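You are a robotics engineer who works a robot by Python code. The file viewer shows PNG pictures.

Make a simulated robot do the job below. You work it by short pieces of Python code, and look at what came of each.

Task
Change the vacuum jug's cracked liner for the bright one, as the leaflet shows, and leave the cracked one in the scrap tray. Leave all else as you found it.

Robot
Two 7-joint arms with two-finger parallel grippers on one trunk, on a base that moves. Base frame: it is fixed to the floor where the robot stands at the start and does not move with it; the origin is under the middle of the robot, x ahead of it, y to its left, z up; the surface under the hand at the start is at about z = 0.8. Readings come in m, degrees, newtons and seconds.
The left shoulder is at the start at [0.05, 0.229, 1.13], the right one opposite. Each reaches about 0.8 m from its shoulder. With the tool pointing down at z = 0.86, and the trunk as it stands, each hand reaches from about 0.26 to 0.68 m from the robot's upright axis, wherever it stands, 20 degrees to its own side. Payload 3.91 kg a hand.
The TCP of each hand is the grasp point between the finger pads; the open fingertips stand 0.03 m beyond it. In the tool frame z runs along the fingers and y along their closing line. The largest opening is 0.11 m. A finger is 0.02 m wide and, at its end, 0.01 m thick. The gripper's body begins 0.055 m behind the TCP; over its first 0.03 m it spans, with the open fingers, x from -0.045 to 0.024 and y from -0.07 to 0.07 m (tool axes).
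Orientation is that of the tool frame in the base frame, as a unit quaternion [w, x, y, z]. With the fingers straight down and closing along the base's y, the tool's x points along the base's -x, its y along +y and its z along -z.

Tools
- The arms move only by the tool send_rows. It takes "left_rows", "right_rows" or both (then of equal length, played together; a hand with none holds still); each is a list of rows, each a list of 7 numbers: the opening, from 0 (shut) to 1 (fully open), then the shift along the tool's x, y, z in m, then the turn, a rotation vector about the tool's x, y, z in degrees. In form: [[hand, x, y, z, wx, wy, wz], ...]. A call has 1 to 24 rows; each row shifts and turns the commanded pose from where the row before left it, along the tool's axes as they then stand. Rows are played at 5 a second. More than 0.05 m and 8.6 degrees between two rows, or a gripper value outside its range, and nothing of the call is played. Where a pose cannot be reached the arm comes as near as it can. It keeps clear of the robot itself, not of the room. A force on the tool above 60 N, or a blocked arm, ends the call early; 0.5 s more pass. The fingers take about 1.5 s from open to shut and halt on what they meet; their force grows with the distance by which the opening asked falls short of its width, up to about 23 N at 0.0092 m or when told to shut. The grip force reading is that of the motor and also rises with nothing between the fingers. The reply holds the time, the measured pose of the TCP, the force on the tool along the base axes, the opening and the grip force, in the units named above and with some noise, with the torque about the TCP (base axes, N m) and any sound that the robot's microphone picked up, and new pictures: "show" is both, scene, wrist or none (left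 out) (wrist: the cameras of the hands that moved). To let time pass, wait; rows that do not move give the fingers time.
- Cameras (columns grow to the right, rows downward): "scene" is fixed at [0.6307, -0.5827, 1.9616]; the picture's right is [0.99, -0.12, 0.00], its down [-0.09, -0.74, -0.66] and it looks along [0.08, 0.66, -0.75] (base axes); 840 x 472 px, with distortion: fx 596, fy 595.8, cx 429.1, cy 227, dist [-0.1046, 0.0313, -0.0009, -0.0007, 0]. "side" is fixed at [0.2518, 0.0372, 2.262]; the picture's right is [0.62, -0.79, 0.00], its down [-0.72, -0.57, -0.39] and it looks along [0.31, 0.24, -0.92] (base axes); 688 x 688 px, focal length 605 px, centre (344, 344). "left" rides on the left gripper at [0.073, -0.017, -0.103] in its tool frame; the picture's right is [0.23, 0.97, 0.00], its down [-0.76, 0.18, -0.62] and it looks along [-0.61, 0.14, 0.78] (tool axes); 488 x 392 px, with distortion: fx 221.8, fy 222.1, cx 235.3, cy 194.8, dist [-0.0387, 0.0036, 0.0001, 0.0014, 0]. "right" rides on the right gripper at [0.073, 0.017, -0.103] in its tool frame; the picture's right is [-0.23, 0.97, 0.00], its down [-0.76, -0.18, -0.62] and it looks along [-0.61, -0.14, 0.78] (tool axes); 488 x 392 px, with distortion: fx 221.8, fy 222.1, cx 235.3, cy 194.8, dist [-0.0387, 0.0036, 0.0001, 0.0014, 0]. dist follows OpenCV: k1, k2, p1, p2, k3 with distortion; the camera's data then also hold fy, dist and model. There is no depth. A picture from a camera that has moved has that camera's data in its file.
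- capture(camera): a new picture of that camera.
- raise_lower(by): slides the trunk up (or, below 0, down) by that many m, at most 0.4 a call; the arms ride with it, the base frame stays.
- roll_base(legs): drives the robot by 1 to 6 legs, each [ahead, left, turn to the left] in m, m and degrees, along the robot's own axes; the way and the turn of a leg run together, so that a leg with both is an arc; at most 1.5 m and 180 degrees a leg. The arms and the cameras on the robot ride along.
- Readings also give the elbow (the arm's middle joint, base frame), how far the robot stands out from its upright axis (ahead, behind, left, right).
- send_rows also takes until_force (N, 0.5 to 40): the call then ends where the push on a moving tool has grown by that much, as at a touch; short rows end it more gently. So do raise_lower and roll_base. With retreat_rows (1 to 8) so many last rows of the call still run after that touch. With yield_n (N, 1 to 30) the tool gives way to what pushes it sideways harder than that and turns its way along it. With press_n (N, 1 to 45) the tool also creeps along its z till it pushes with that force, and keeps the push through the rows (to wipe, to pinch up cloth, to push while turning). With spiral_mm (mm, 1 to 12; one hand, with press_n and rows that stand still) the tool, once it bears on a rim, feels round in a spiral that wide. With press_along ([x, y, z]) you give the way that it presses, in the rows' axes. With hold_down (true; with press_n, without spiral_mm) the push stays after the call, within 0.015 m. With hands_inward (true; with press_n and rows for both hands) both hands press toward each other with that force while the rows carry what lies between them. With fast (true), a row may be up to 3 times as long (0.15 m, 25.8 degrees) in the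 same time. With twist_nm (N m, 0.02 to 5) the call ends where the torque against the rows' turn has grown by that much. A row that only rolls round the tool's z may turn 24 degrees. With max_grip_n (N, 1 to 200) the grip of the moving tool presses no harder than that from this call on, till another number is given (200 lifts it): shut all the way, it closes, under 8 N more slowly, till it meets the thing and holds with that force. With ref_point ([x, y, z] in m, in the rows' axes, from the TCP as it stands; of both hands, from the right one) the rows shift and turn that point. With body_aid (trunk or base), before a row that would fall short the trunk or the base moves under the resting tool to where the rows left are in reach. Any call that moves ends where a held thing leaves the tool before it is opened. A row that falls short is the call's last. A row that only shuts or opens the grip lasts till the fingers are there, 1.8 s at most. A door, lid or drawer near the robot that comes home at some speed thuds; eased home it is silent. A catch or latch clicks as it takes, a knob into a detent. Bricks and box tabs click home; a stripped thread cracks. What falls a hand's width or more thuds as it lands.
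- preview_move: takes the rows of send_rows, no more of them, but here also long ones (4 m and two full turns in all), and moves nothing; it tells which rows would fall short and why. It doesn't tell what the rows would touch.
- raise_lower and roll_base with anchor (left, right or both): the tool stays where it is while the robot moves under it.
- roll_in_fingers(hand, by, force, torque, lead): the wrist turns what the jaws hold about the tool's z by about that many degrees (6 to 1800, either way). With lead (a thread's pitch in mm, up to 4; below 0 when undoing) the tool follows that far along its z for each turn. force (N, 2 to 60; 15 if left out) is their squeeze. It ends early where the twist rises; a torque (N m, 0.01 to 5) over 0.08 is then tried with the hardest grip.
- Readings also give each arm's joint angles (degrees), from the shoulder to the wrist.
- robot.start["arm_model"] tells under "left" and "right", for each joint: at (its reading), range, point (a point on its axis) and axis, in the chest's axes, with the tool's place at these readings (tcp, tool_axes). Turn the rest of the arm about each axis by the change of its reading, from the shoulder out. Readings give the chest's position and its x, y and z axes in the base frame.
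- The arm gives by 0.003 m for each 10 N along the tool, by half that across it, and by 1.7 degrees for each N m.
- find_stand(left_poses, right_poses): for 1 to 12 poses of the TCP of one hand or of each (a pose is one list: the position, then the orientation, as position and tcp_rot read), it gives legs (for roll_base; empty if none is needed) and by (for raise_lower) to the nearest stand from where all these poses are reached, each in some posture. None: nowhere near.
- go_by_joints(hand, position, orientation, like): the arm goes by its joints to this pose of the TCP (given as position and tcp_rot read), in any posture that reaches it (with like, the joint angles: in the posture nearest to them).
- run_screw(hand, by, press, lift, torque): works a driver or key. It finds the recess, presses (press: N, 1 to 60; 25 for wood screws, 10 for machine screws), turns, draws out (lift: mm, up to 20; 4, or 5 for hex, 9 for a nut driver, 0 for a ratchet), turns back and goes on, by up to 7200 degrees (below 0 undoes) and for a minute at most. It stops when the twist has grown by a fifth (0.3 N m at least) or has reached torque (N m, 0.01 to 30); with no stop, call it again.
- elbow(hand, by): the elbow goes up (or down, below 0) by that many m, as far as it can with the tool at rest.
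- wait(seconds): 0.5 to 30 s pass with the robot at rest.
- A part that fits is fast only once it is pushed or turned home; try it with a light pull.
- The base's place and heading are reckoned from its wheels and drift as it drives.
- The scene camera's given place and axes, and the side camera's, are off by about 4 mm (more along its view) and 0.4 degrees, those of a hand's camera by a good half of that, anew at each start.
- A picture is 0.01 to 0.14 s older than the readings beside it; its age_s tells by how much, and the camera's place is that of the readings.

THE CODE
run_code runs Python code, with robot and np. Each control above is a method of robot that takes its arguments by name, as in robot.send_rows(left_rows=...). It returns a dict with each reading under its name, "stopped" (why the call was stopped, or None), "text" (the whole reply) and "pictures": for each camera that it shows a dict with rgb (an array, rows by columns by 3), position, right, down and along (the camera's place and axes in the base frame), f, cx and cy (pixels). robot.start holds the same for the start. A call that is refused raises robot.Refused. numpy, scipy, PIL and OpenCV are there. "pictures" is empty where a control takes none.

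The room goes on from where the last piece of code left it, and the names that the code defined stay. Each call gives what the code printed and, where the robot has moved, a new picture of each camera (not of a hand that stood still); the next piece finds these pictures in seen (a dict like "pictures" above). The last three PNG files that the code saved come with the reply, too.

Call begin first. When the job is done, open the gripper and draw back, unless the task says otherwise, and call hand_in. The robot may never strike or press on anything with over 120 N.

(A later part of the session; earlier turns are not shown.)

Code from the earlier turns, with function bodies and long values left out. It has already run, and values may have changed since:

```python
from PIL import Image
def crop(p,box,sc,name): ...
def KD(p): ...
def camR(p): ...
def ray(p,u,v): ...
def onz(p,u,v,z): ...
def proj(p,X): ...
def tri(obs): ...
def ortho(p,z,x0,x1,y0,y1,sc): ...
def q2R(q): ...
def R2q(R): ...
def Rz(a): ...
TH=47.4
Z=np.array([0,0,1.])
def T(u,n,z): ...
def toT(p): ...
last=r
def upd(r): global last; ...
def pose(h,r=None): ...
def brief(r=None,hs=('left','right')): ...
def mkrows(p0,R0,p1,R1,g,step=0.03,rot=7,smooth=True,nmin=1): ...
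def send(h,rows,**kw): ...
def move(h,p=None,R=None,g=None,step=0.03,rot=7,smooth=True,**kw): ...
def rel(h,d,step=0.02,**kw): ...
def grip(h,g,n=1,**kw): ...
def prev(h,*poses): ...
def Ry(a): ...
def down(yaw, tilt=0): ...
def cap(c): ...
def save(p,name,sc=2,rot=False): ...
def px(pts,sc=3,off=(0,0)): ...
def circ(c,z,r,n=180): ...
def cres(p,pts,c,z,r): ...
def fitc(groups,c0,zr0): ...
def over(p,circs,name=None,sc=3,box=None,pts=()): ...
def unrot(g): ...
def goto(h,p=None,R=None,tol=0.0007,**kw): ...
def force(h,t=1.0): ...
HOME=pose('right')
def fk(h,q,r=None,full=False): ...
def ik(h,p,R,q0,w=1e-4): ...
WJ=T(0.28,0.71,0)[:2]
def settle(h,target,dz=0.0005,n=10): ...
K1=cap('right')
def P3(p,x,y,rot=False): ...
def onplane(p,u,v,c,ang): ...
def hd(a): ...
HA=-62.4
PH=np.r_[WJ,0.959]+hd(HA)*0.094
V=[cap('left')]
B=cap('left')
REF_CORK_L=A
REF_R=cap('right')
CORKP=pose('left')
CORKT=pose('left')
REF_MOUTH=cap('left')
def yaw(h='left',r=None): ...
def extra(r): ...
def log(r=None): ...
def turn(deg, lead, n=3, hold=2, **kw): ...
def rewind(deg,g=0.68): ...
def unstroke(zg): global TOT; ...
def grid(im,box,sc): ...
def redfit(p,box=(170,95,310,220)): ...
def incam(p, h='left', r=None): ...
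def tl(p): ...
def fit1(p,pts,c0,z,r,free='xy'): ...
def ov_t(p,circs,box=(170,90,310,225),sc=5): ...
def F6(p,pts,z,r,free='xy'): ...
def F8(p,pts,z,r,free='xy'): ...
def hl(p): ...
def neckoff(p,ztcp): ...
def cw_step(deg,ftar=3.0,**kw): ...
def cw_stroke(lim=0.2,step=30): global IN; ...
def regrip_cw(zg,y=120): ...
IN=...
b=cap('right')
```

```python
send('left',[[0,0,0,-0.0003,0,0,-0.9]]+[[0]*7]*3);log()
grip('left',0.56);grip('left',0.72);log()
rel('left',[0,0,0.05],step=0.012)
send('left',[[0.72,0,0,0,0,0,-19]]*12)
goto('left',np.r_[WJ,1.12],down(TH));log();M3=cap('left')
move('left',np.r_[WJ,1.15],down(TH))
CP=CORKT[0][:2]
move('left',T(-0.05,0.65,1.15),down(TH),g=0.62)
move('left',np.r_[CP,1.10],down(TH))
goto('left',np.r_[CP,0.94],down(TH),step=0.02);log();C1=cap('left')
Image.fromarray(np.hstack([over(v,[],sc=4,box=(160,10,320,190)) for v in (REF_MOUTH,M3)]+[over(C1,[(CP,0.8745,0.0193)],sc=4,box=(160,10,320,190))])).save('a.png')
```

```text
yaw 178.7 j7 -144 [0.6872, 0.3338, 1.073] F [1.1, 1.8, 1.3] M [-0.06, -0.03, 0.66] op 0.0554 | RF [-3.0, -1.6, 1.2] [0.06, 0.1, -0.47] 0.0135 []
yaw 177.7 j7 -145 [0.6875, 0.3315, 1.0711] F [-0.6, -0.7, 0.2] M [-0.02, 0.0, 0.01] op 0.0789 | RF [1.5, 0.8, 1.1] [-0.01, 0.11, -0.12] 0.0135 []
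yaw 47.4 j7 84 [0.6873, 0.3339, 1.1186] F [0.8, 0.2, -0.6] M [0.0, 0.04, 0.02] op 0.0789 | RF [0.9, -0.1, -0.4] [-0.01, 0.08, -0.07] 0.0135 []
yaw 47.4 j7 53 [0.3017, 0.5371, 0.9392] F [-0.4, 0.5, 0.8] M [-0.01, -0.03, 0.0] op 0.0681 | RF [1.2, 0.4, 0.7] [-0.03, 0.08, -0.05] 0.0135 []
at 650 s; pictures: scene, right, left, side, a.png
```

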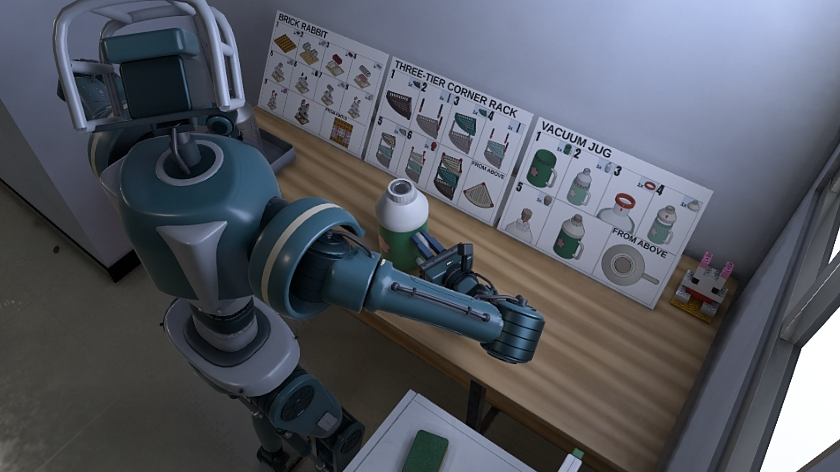

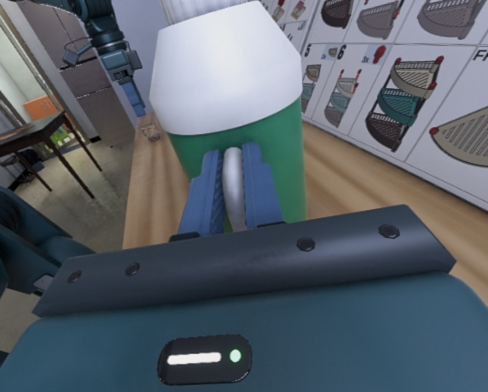

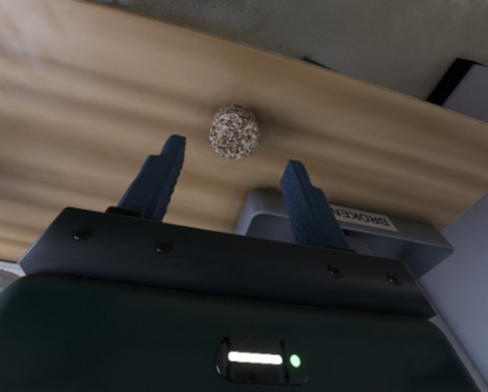

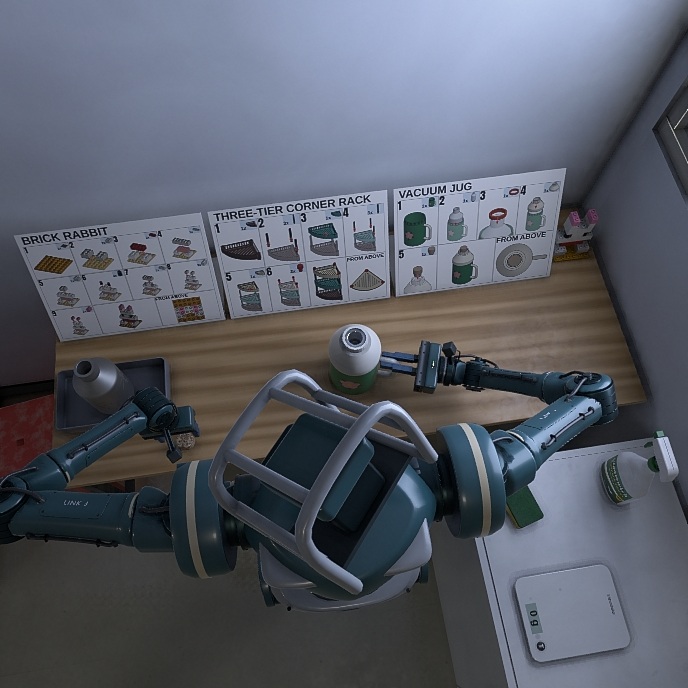

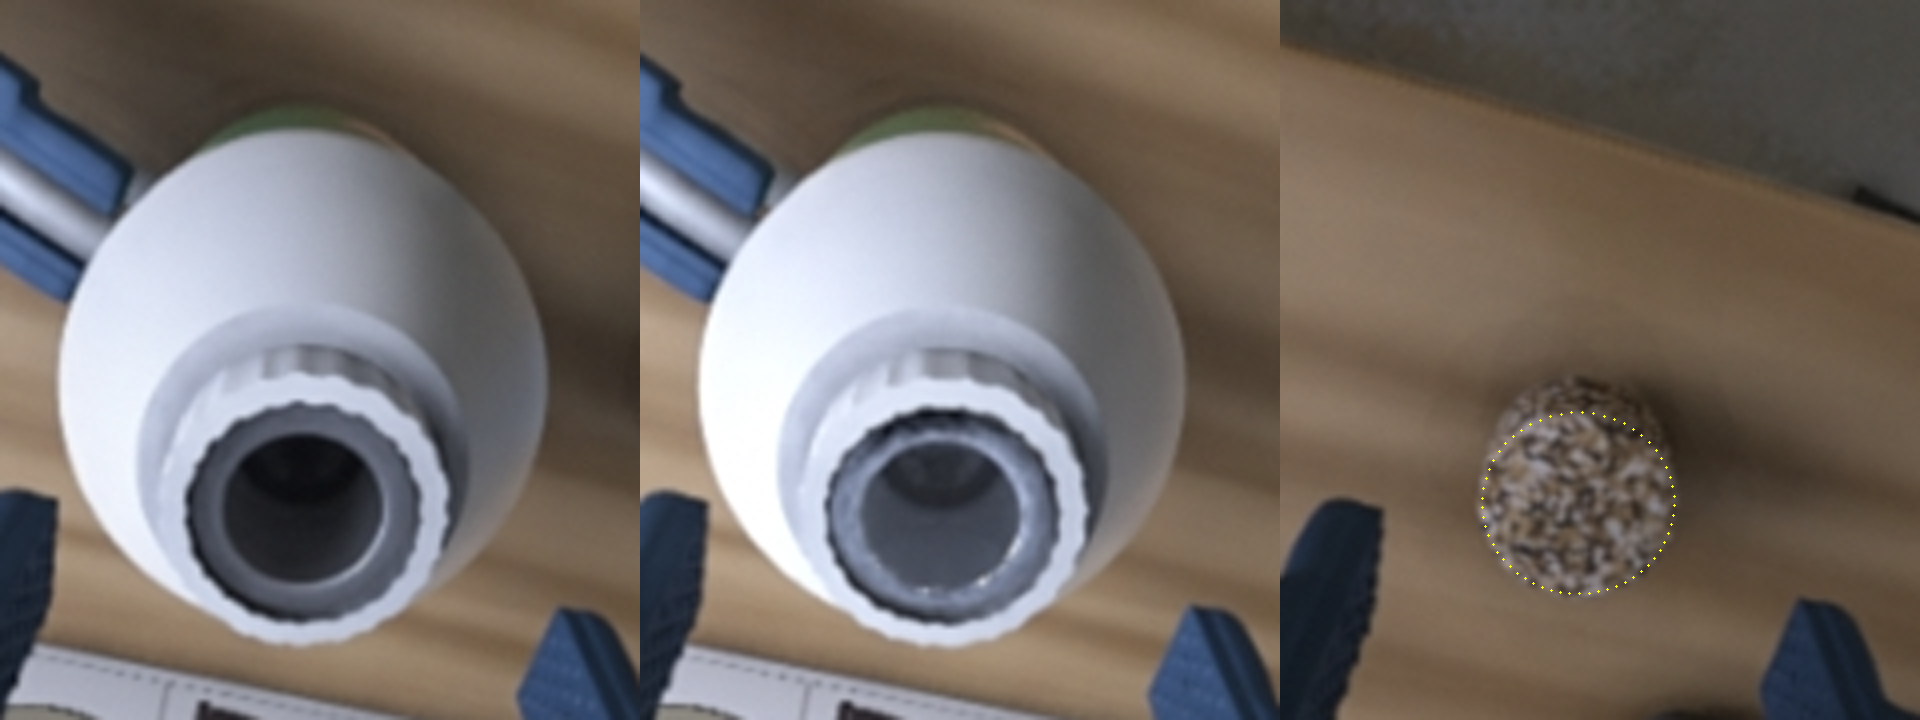

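```python
goto('left',np.r_[CP,0.8905],down(TH),step=0.01);log();C2=cap('left')
grip('left',0.42);grip('left',0,3);log()
rel('left',[0,0,0.03],step=0.008);C3=cap('left')
move('left',np.r_[CP,1.12],down(TH),step=0.025)
move('left',T(0.0,0.68,1.16),down(TH))
move('left',np.r_[WJ,1.16],down(TH))
goto('left',np.r_[CORKP[0][:2],1.120],down(TH),step=0.008);log();C4=cap('left')
Image.fromarray(np.hstack([ov_t(v,[((-0.0018,-0.0019),-0.0155,0.0193)],sc=4,box=(170,60,310,220)) for v in (REF_CORK_L,C3,C4)])).save('a.png')
crop(cap('scene'),(360,135,450,235),8,'b.png')
```

```text
yaw 47.4 j7 55 [0.3038, 0.5368, 0.8913] F [0.1, 0.4, -0.4] M [0.04, 0.0, 0.03] op 0.0681 | RF [1.0, 0.1, 0.3] [-0.04, 0.02, -0.09] 0.0135 []
yaw 47.8 j7 56 [0.3039, 0.5365, 0.8916] F [-0.2, 0.5, 0.5] M [-0.02, -0.02, 0.01] op 0.038 | RF [0.4, -1.7, 0.5] [-0.06, 0.12, -0.04] 0.0135 []
yaw 47.5 j7 84 [0.6854, 0.335, 1.1187] F [-0.2, 0.6, 0.6] M [-0.01, 0.03, -0.01] op 0.038 | RF [0.2, -0.5, 0.2] [0.02, 0.08, -0.02] 0.0135 []
at 667 s; pictures: scene, right, left, side, a.png, b.png
```

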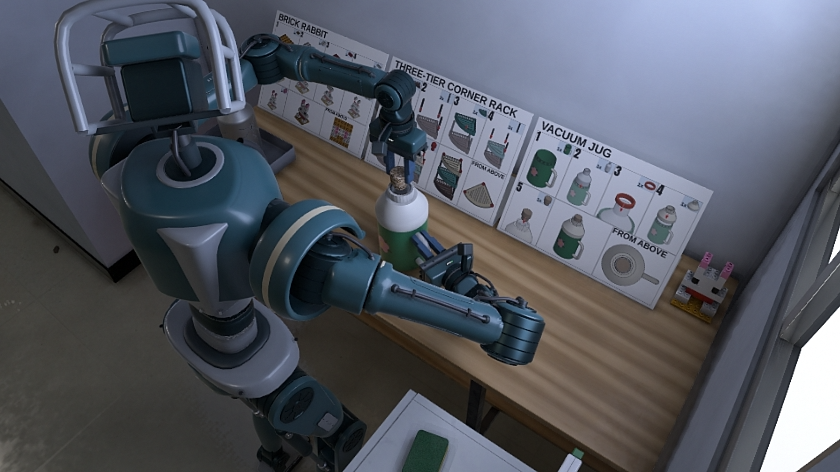

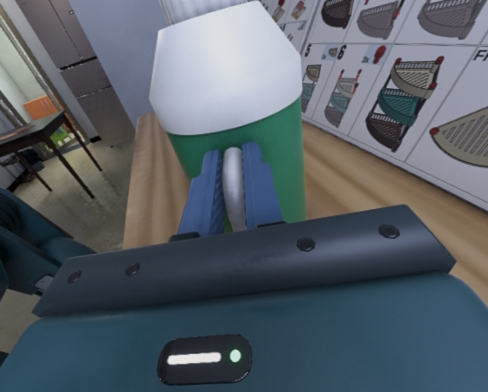

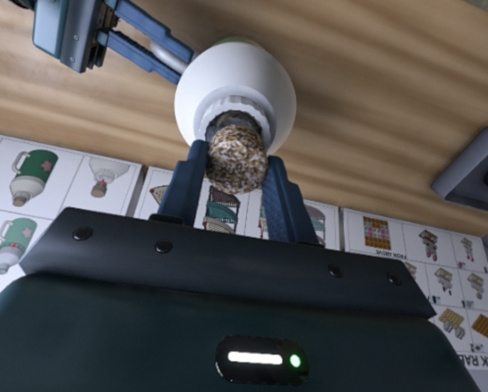

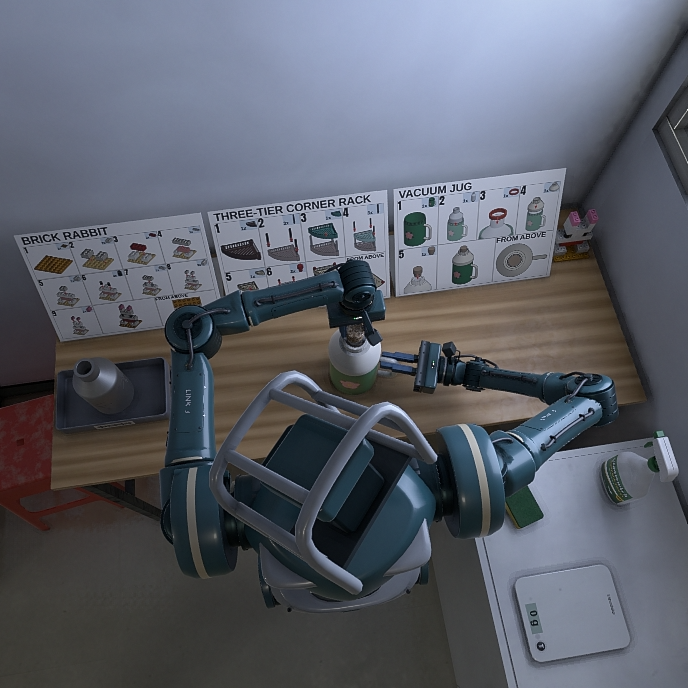

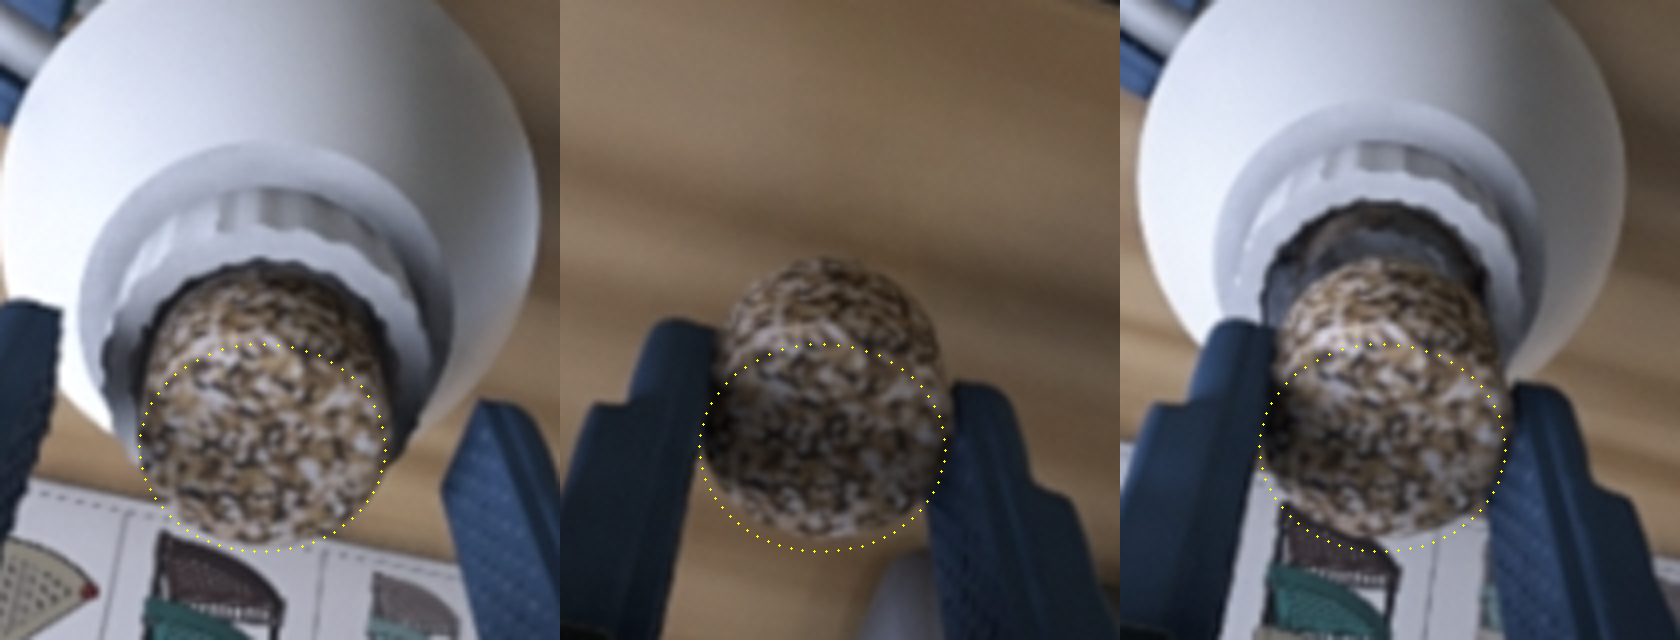

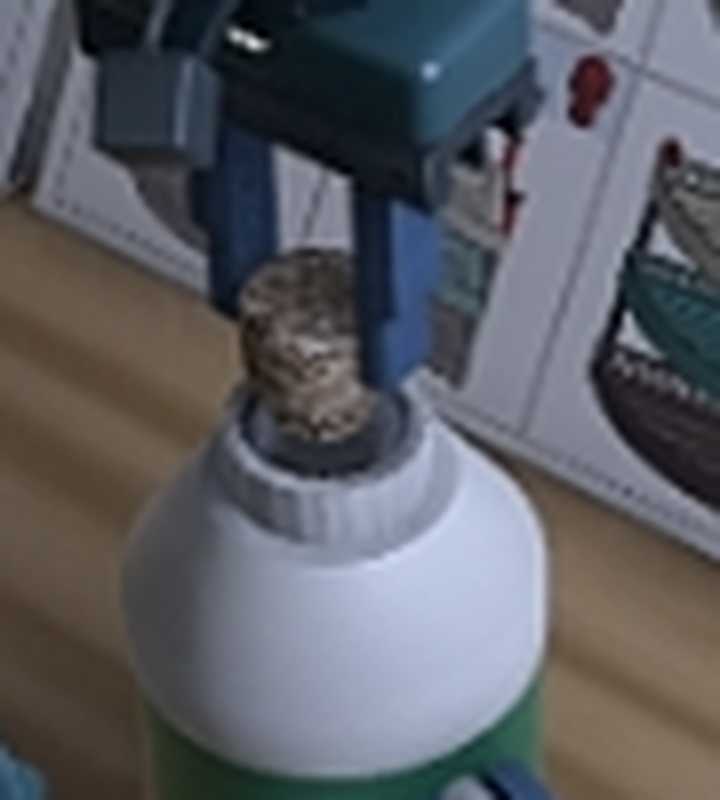

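```python
rel('left',[0.0018,-0.0002,0]);log()
send('left',[[0,0,0,0.0012,0,0,0]]*18,until_force=3.5);log()
if not last['stopped']:
    send('left',[[0,0,0,0.0007,0,0,0]]*14,until_force=4);log()
print(force('left'));C5=cap('left')
Image.fromarray(np.hstack([ov_t(v,[],sc=5,box=(170,60,310,220)) for v in (REF_CORK_L,C5)])).save('a.png')
```

```text
yaw 47.4 j7 84 [0.6877, 0.3346, 1.1195] F [-0.5, 0.4, -0.2] M [-0.01, 0.0, 0.0] op 0.038 | RF [0.3, 0.3, 0.4] [-0.01, 0.08, 0.0] 0.0135 []
yaw 47.4 j7 84 [0.6885, 0.333, 1.0987] F [0.4, 1.1, 0.4] M [0.02, -0.01, 0.01] op 0.038 | RF [0.7, 0.3, -1.0] [0.01, 0.07, -0.01] 0.0135 []
STOP stopped in row 12 (left hand): the force on the tool changed by as much as was asked; the commanded pose now lies on the row's line, as far along as the tool got
yaw 47.4 j7 84 [0.6881, 0.3343, 1.0938] F [0.0, 0.6, 0.4] M [0.05, -0.04, 0.01] op 0.038 | RF [-0.1, 0.6, -0.4] [-0.03, 0.01, -0.01] 0.0135 ["stopped in row 12 (left hand): the force on the tool changed by as much as was asked; the commanded pose now lies on the row's line, as far along as the tool got"]
(array([0.5, 0.7, 0.4]), array([ 0.02,  0.  , -0.01]))
at 676 s; pictures: scene, right, left, side, a.png
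```

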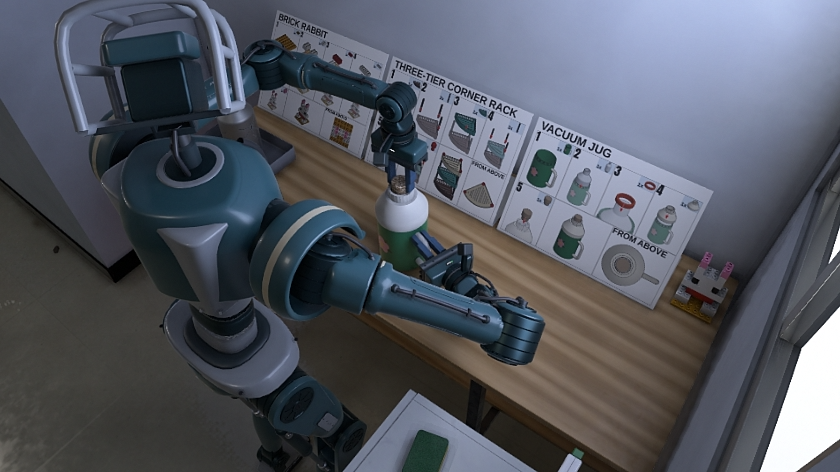

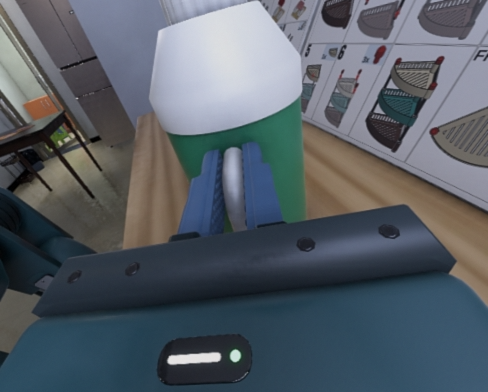

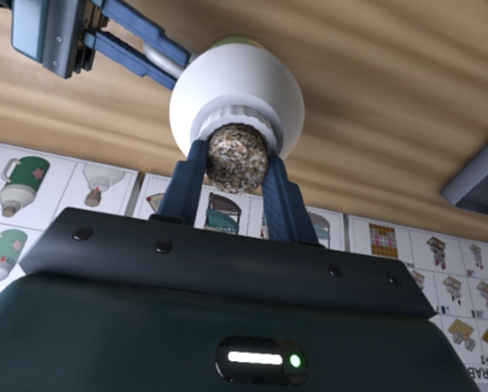

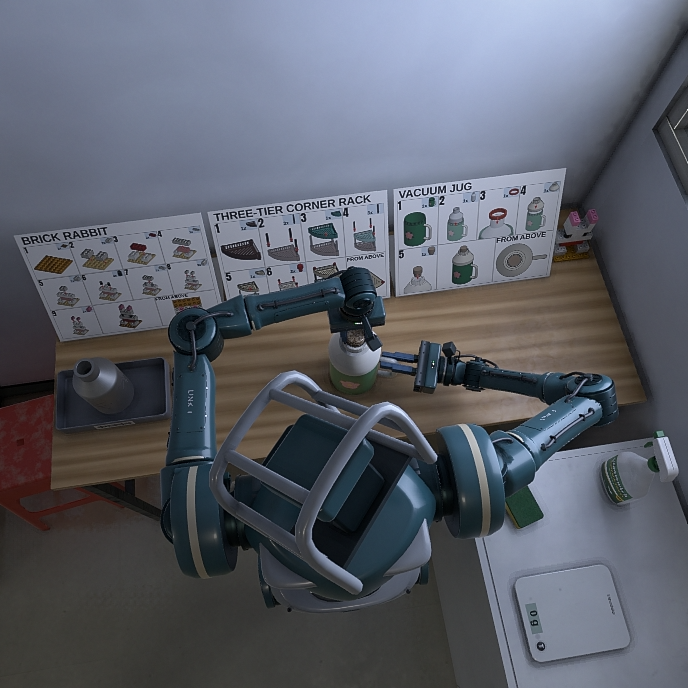

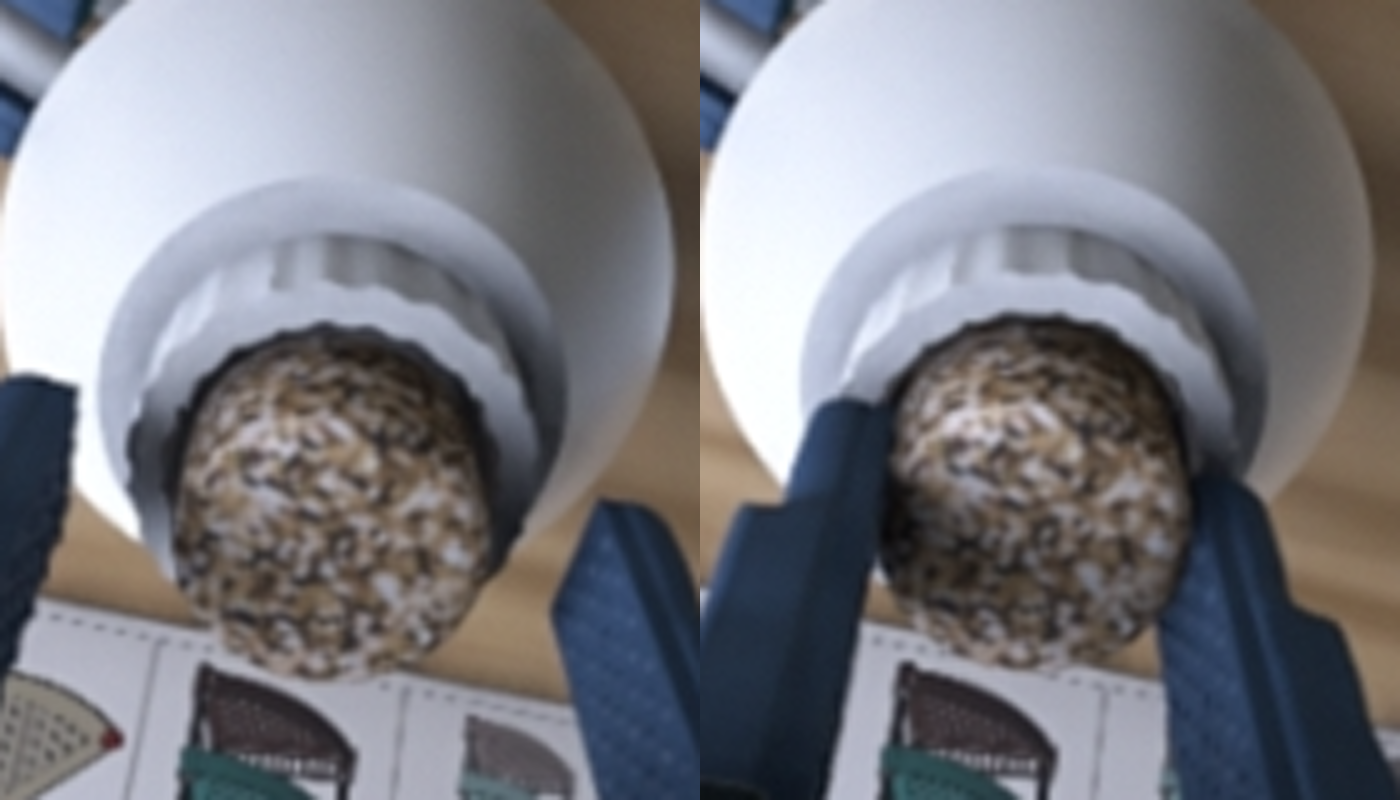

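```python
settle('left',4.5,n=6);log()
grip('left',0.40);grip('left',0.7)
rel('left',[0,0,0.045],step=0.012);C6=cap('left');log()
Image.fromarray(np.hstack([ov_t(v,[],sc=5,box=(160,10,320,190)) for v in (V[0],C6)])).save('a.png')
move('left',np.r_[WJ,1.19],down(TH))
move('left',T(-0.08,0.64,1.21),down(TH),g=1)
grip('right',0.16);grip('right',0.5)
p,R=pose('right');move('right',p+hd(HA)*0.075,step=0.015);brief(hs=['right'])
save(cap('right'),'b.png')
```

```text
settled 4 [-0.2 -0.2  4.7] [0.6882 0.3342 1.0938]
yaw 47.4 j7 84 [0.6882, 0.3342, 1.0938] F [-0.2, -0.2, 4.7] M [0.04, 0.04, -0.02] op 0.038 | RF [1.3, 0.5, -0.7] [-0.04, 0.05, -0.04] 0.0135 []
yaw 47.4 j7 84 [0.6876, 0.3341, 1.1349] F [0.3, -0.5, 0.1] M [-0.04, 0.02, -0.02] op 0.077 | RF [-0.6, 0.1, 0.4] [-0.02, 0.03, -0.04] 0.0135 []
right p [0.764  0.1835 0.9592] T [0.4382 0.6522 0.9592] z [-0.457  0.89  -0.002] yawx -76.4 F [0.4, 0.2, 0.5] M [-0.02, -0.01, -0.01] op 0.0548 gf 0.0 J [55.5, 71.6, -110.6, 94.0, 24.5, 59.5, -154.3]
  > right joints allow a turn about the tool's z of: [330.0, -20.0]
at 692 s; pictures: scene, right, left, side, a.png, b.png
```

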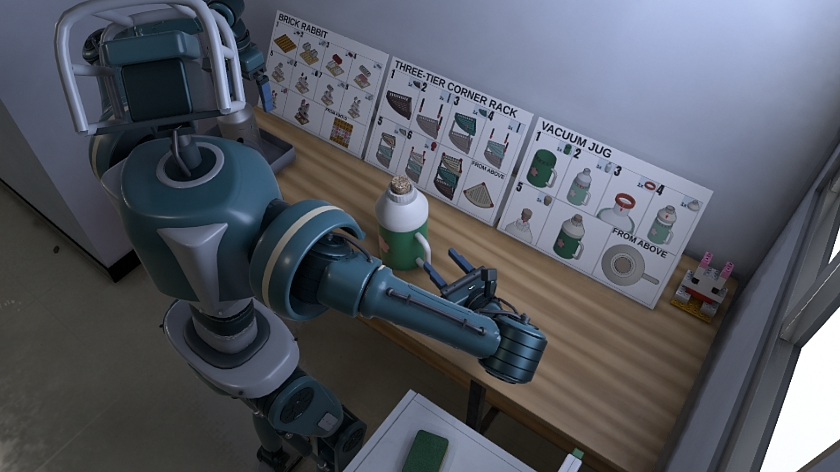

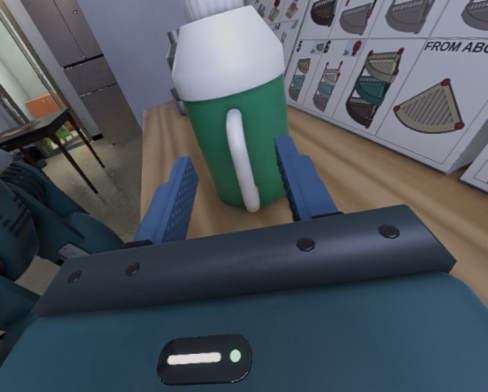

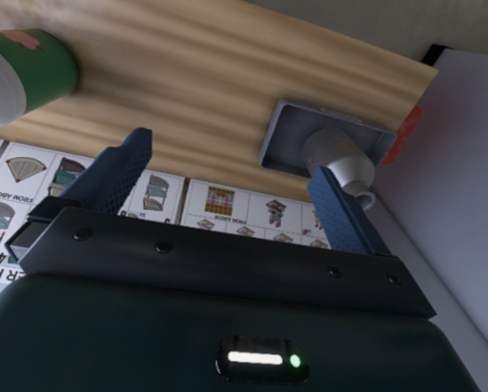

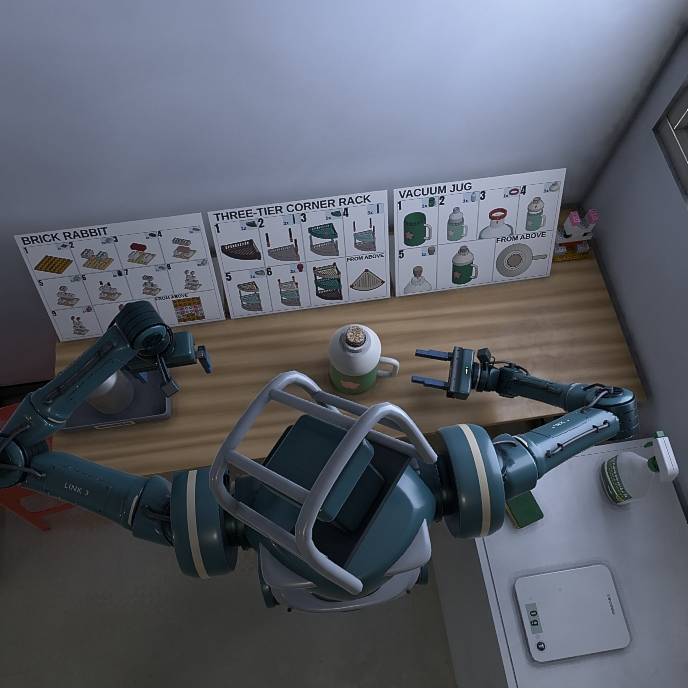

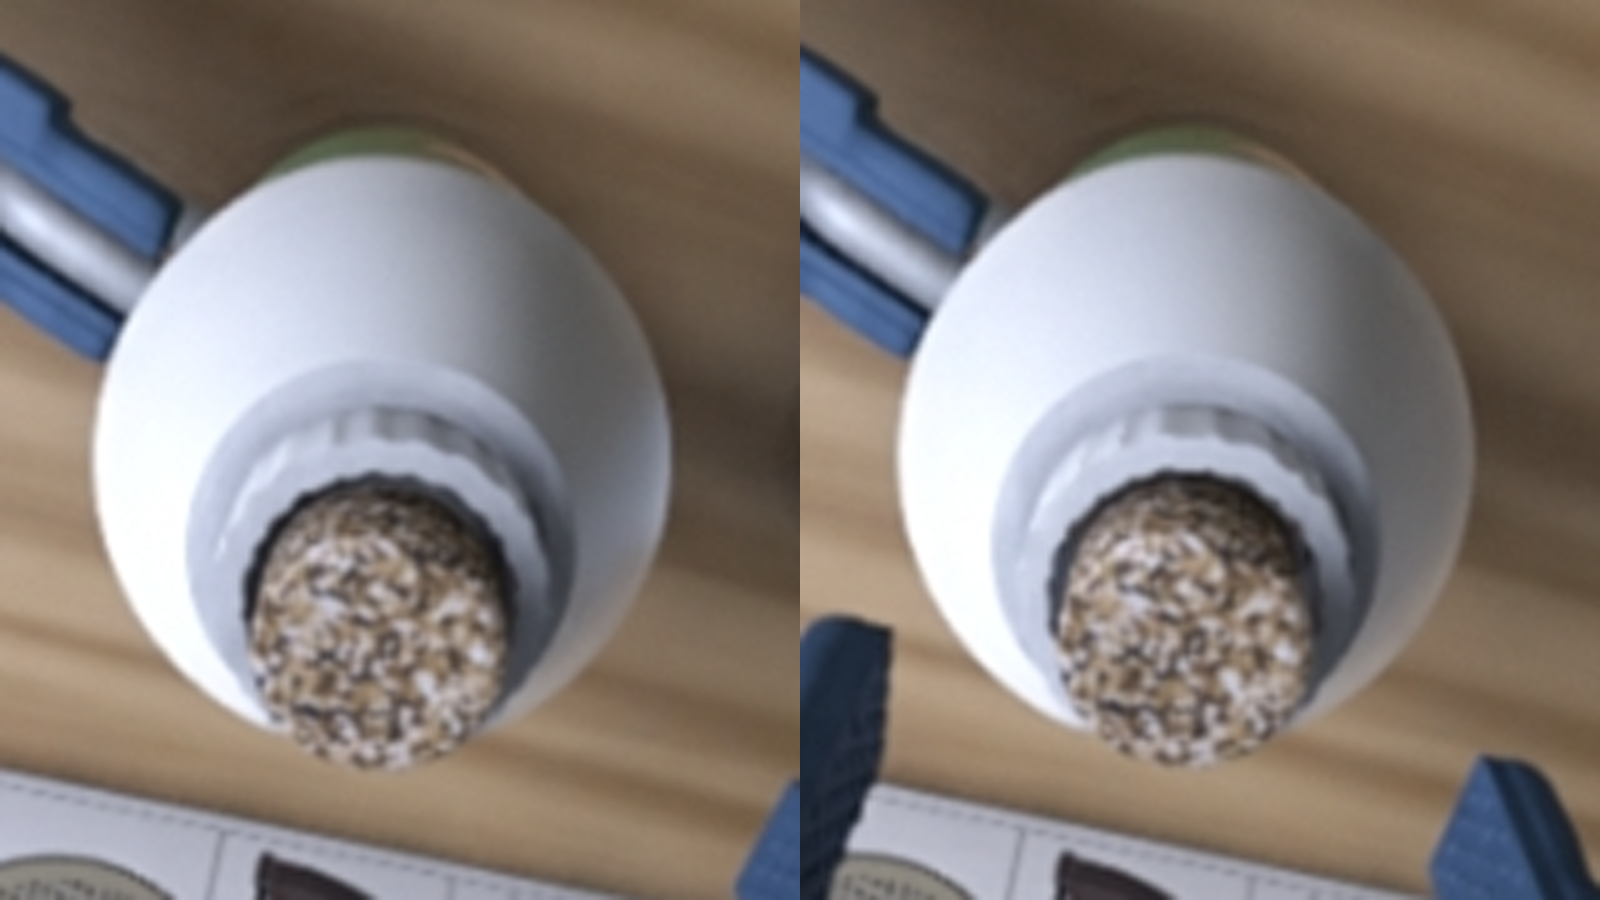

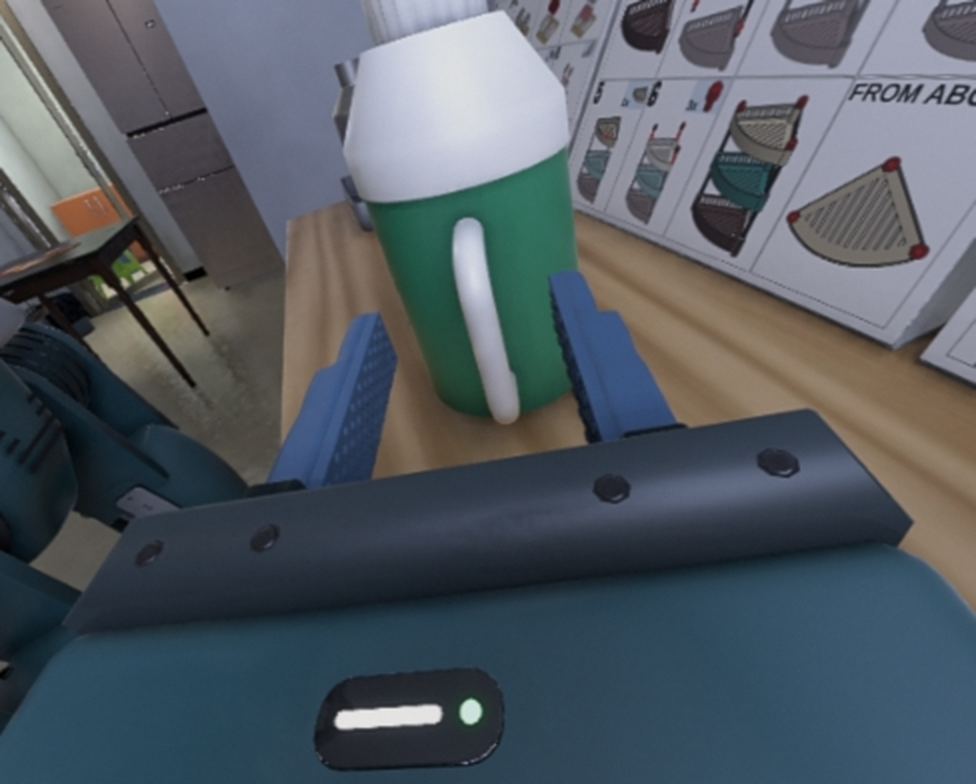

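```python
move('right',PH+hd(HA)*0.08+Z*0.05,down(HA,-70));print(toT(last['right_elbow']))
move('right',T(0.48,0.64,1.06),down(HA,-45));print(toT(last['right_elbow']))
move('right',T(0.52,0.66,1.15),down(HA));print(toT(last['right_elbow']))
move('right',T(0.42,0.69,1.16),down(-10),g=0.75)
goto('right',np.r_[WJ,1.143],down(15));brief(hs=['right']);K5=cap('right')
cs=[(WJ,1.0793,0.0201),(WJ,1.0582,0.028),(WJ,1.0048,0.0595)]
Image.fromarray(np.hstack([over(v,cs,sc=5,box=(150,10,310,190)) for v in (K1,K5)])).save('a.png')
prev('right',(np.r_[WJ,1.073],down(15)),(np.r_[WJ,1.104],down(15)),(T(0.52,0.73,1.104),down(-20)),(np.r_[HOME[0][:2],1.104],down(-55)),(HOME[0],down(-55)))
```

```text
[0.7203 0.3745 1.2486]
[0.7232 0.3286 1.2674]
[0.7093 0.4292 1.2908]
right p [0.685  0.3326 1.1427] T [0.2791 0.7085 1.1427] z [-0.003 -0.008 -1.   ] yawx 14.9 F [-0.8, -0.4, -0.1] M [-0.02, 0.03, 0.0] op 0.0831 gf 0.0 J [97.0, 30.9, -87.3, 106.6, -82.1, 94.6, -73.2]
  > right joints allow a turn about the tool's z of: [250.0, -100.0]
every row is in reach
at 702 s; pictures: scene, right, side, a.png
```

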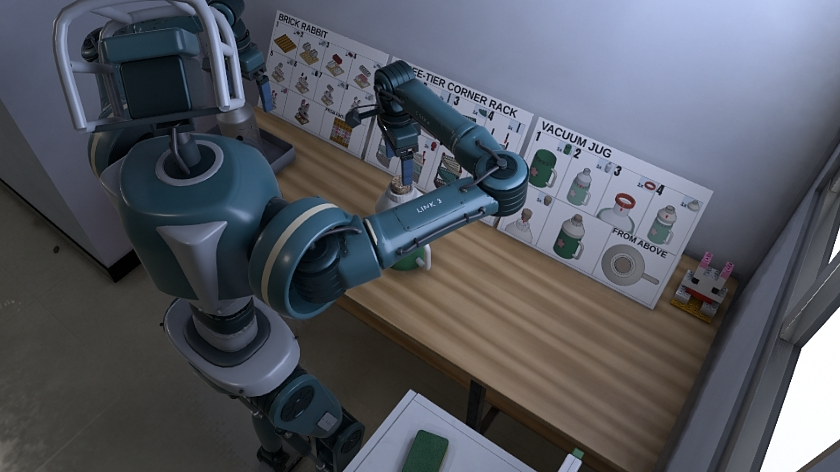

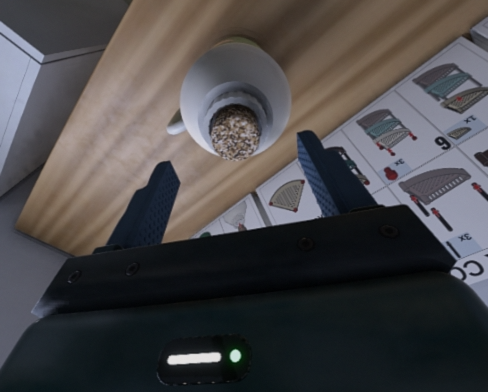

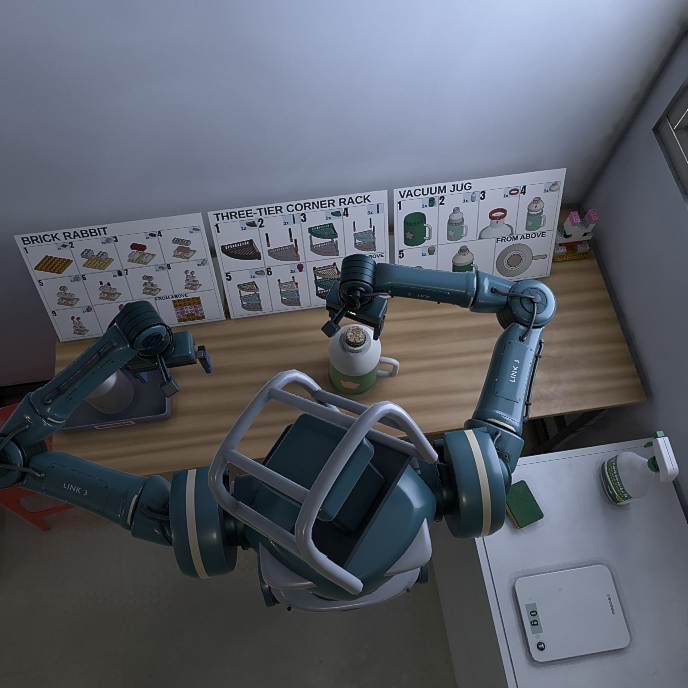

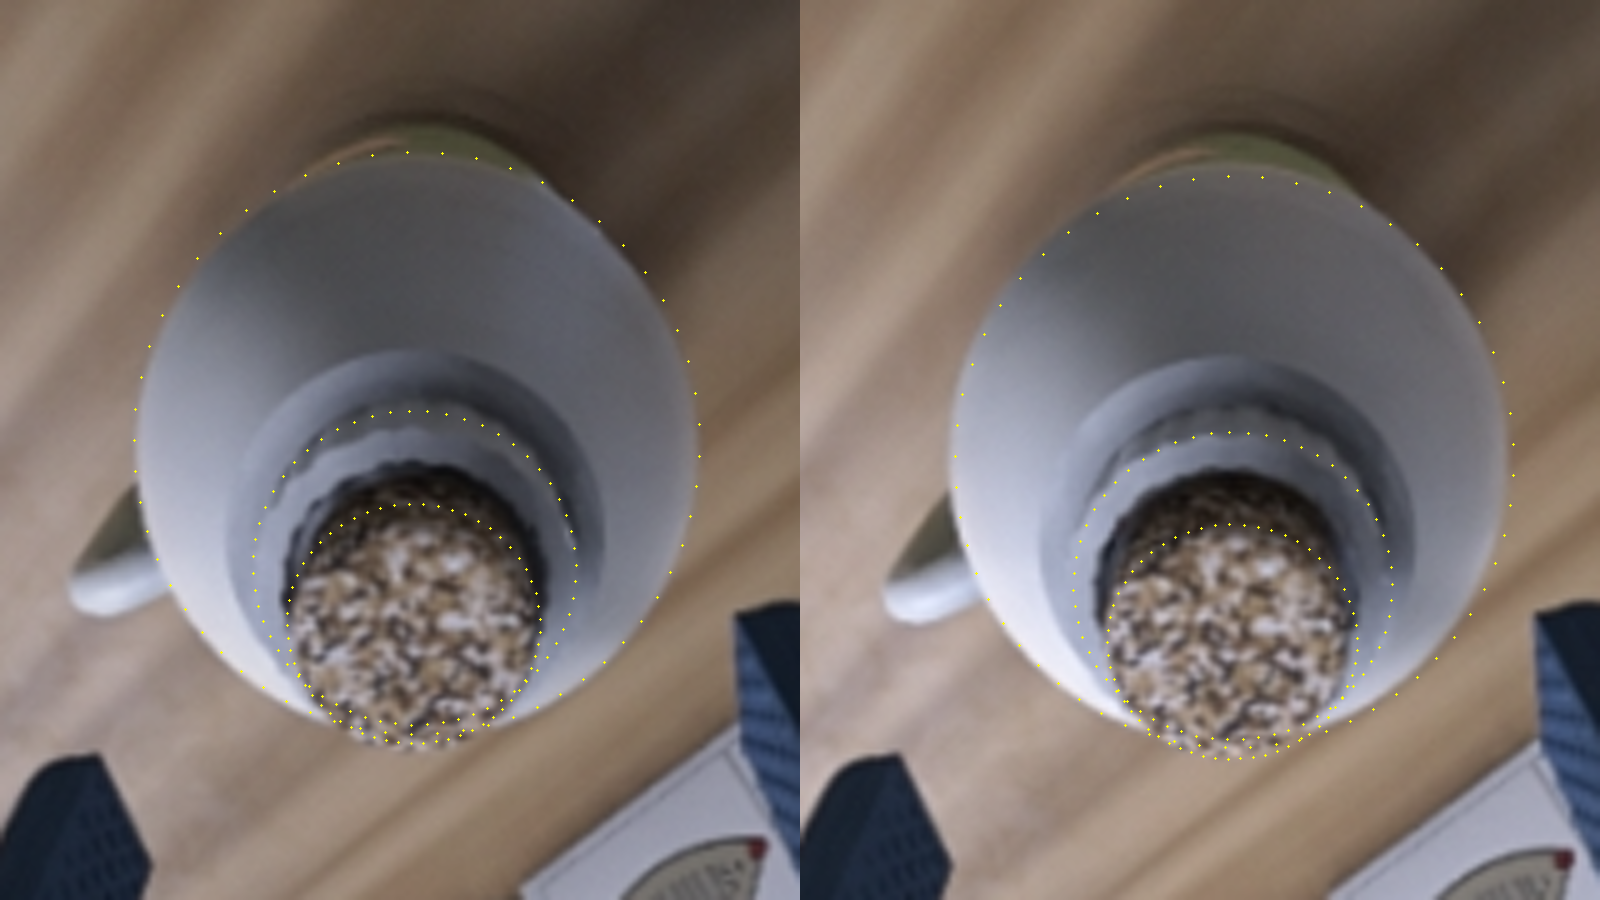

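```python
goto('right',np.r_[WJ,1.074],down(15),step=0.012);brief(hs=['right'])
grip('right',0.56);grip('right',0,3);brief(hs=['right'])
B2=cap('right')
rel('right',[0,0,0.012],step=0.003);print(force('right',1.5));C2=cap('right')
Image.fromarray(np.hstack([over(v,[],sc=3,box=(130,20,340,240)) for v in (B,B2,C2)])).save('a.png')
```

```text
right p [0.6865 0.333  1.0741] T [0.2799 0.7098 1.0741] z [-0.001  0.004 -1.   ] yawx 15.2 F [0.0, 1.0, -0.3] M [-0.03, 0.02, 0.01] op 0.0831 gf 0.0 J [90.1, 31.6, -91.7, 107.8, -90.4, 88.3, -73.1]
  > right joints allow a turn about the tool's z of: [240.0, -90.0]
right p [0.6865 0.3331 1.0741] T [0.2799 0.7099 1.0741] z [-0.001  0.004 -1.   ] yawx 15.2 F [-0.8, 0.1, 0.8] M [0.05, 0.0, 0.01] op 0.0573 gf 22.5 J [90.1, 31.6, -91.7, 107.8, -90.4, 88.3, -73.1]
  > right joints allow a turn about the tool's z of: [240.0, -90.0]
(array([-0.1,  0.6, -6.3]), array([0.03, 0.02, 0.03]))
at 711 s; pictures: scene, right, side, a.png
```

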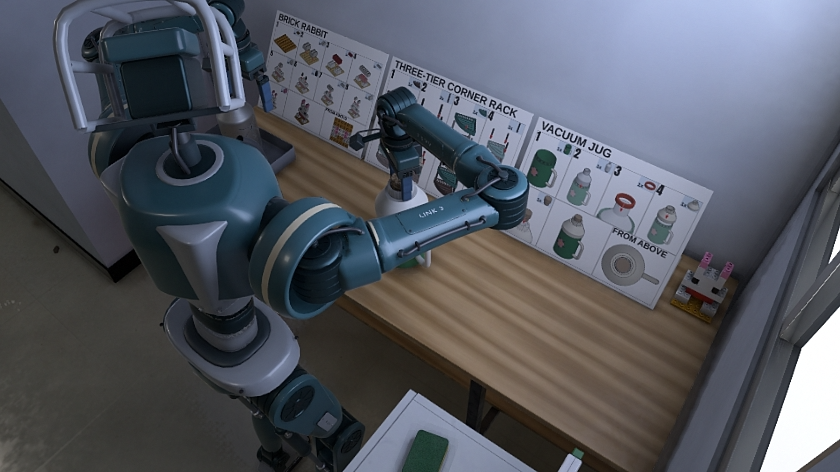

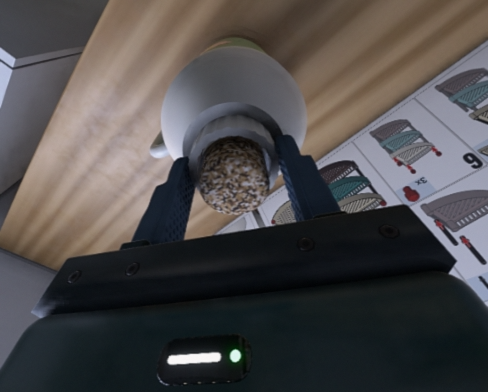

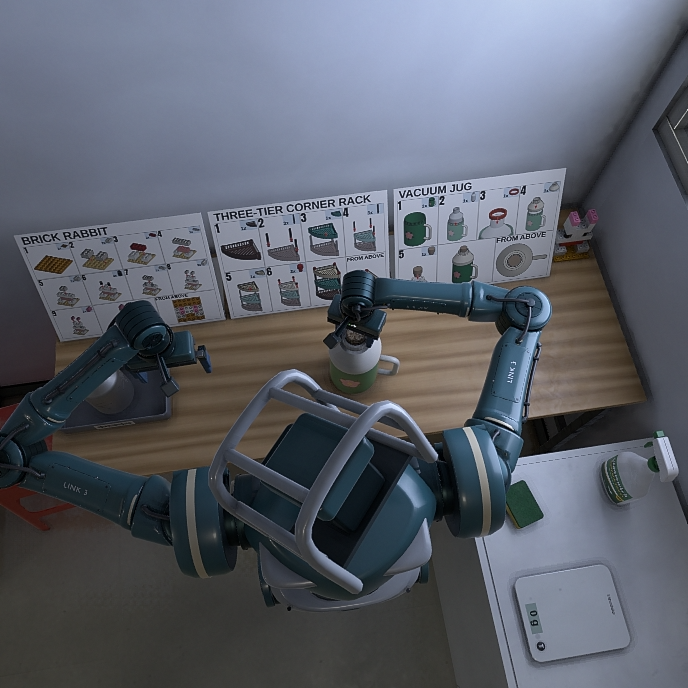

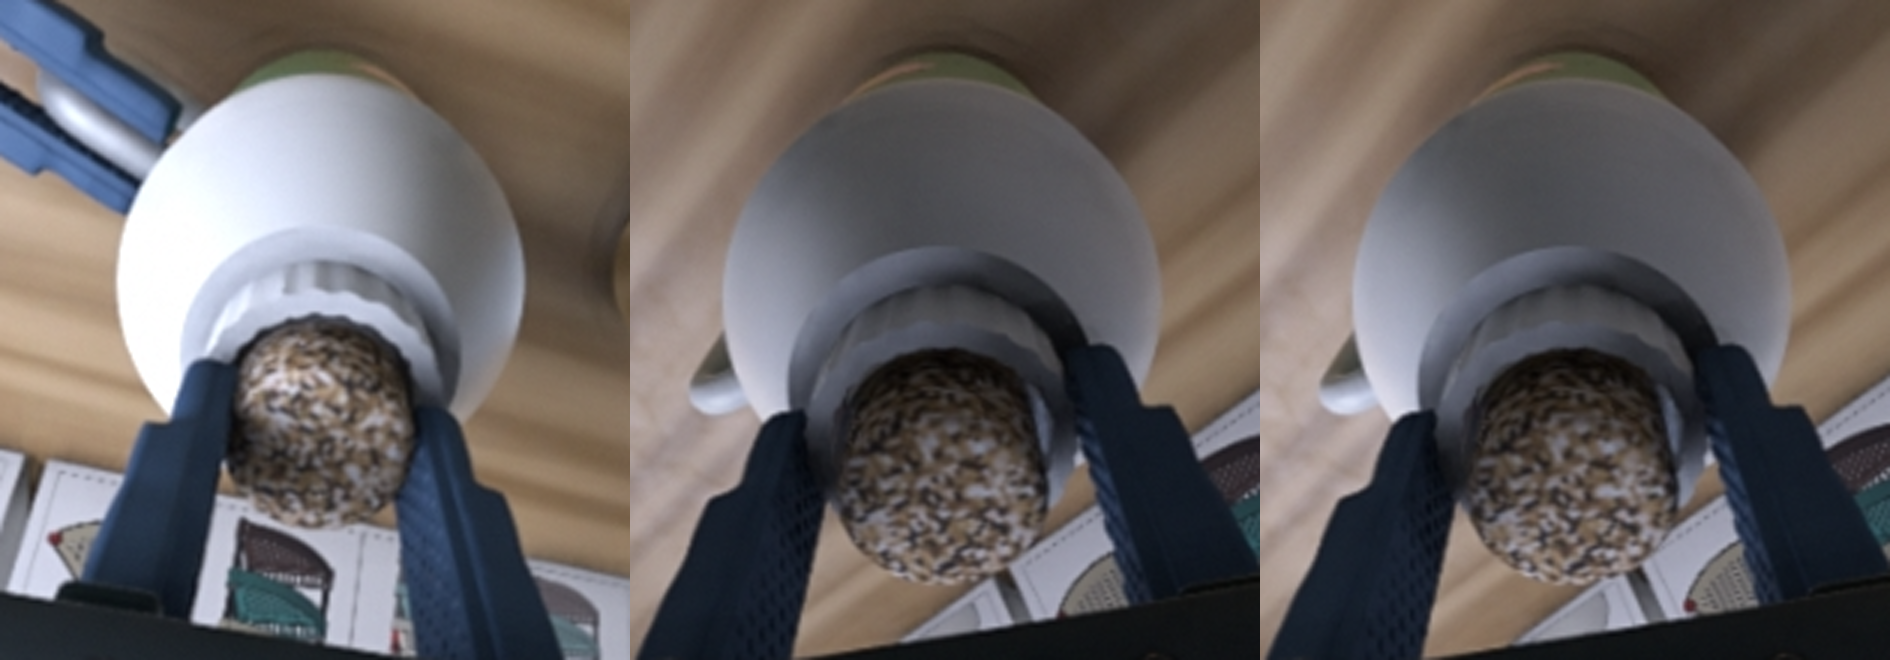

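```python
rel('right',[0,0,0.018],step=0.006)
move('right',T(0.52,0.73,1.104),down(-20),step=0.015,rot=4)
goto('right',np.r_[HOME[0][:2],1.10],down(-55),step=0.015,rot=4);brief(hs=['right'])
move('right',np.r_[HOME[0][:2],1.083],step=0.005)
rel('right',[0,0,-0.016],step=0.001,smooth=False,until_force=4.5);brief(hs=['right'])
settle('right',-1.0)
if last['right_ft_force'][2]>-1.5:
    grip('right',0.57);grip('right',0.8)
    rel('right',[0,0,0.08],step=0.012);brief(hs=['right'])
```

```text
right p [1.0667 0.0869 1.1003] T [0.7264 0.786  1.1003] z [-0.001 -0.002 -1.   ] yawx -54.8 F [0.0, -0.8, -5.3] M [0.02, -0.01, -0.03] op 0.0573 gf 22.6 J [90.8, 63.4, -88.3, 60.8, -90.9, 92.4, -82.0]
  > right joints allow a turn about the tool's z of: [250.0, -90.0]
STOP stopped in row 13 (right hand): the force on the tool changed by as much as was asked; the commanded pose now lies on the row's line, as far along as the tool got
right p [1.0678 0.0865 1.0741] T [0.7275 0.7864 1.0741] z [ 0.001  0.002 -1.   ] yawx -54.9 F [0.3, 0.2, -4.5] M [0.06, -0.04, -0.01] op 0.0573 gf 22.6 J [87.6, 63.6, -88.5, 60.9, -90.6, 88.8, -82.0]
STOPPED stopped in row 13 (right hand): the force on the tool changed by as much as was asked; the commanded pose now lies on the row's line, as far along as the tool got
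  > right joints allow a turn about the tool's z of: [250.0, -90.0]
  > stopped in row 13 (right hand): the force on the tool changed by as much as was asked; the commanded pose now lies on the row's line, as far along as the tool got
settled 4 [ 1.5 -0.7 -0.5] [1.0674 0.0865 1.074 ]
right p [1.0687 0.0862 1.1521] T [0.7283 0.7868 1.1521] z [ 0.002 -0.001 -1.   ] yawx -54.9 F [0.3, -0.7, 0.0] M [0.01, 0.0, 0.0] op 0.0879 gf 0.1 J [95.8, 62.3, -85.9, 58.8, -92.5, 99.2, -82.9]
  > right joints allow a turn about the tool's z of: [250.0, -90.0]
at 737 s; pictures: scene, right, side
```

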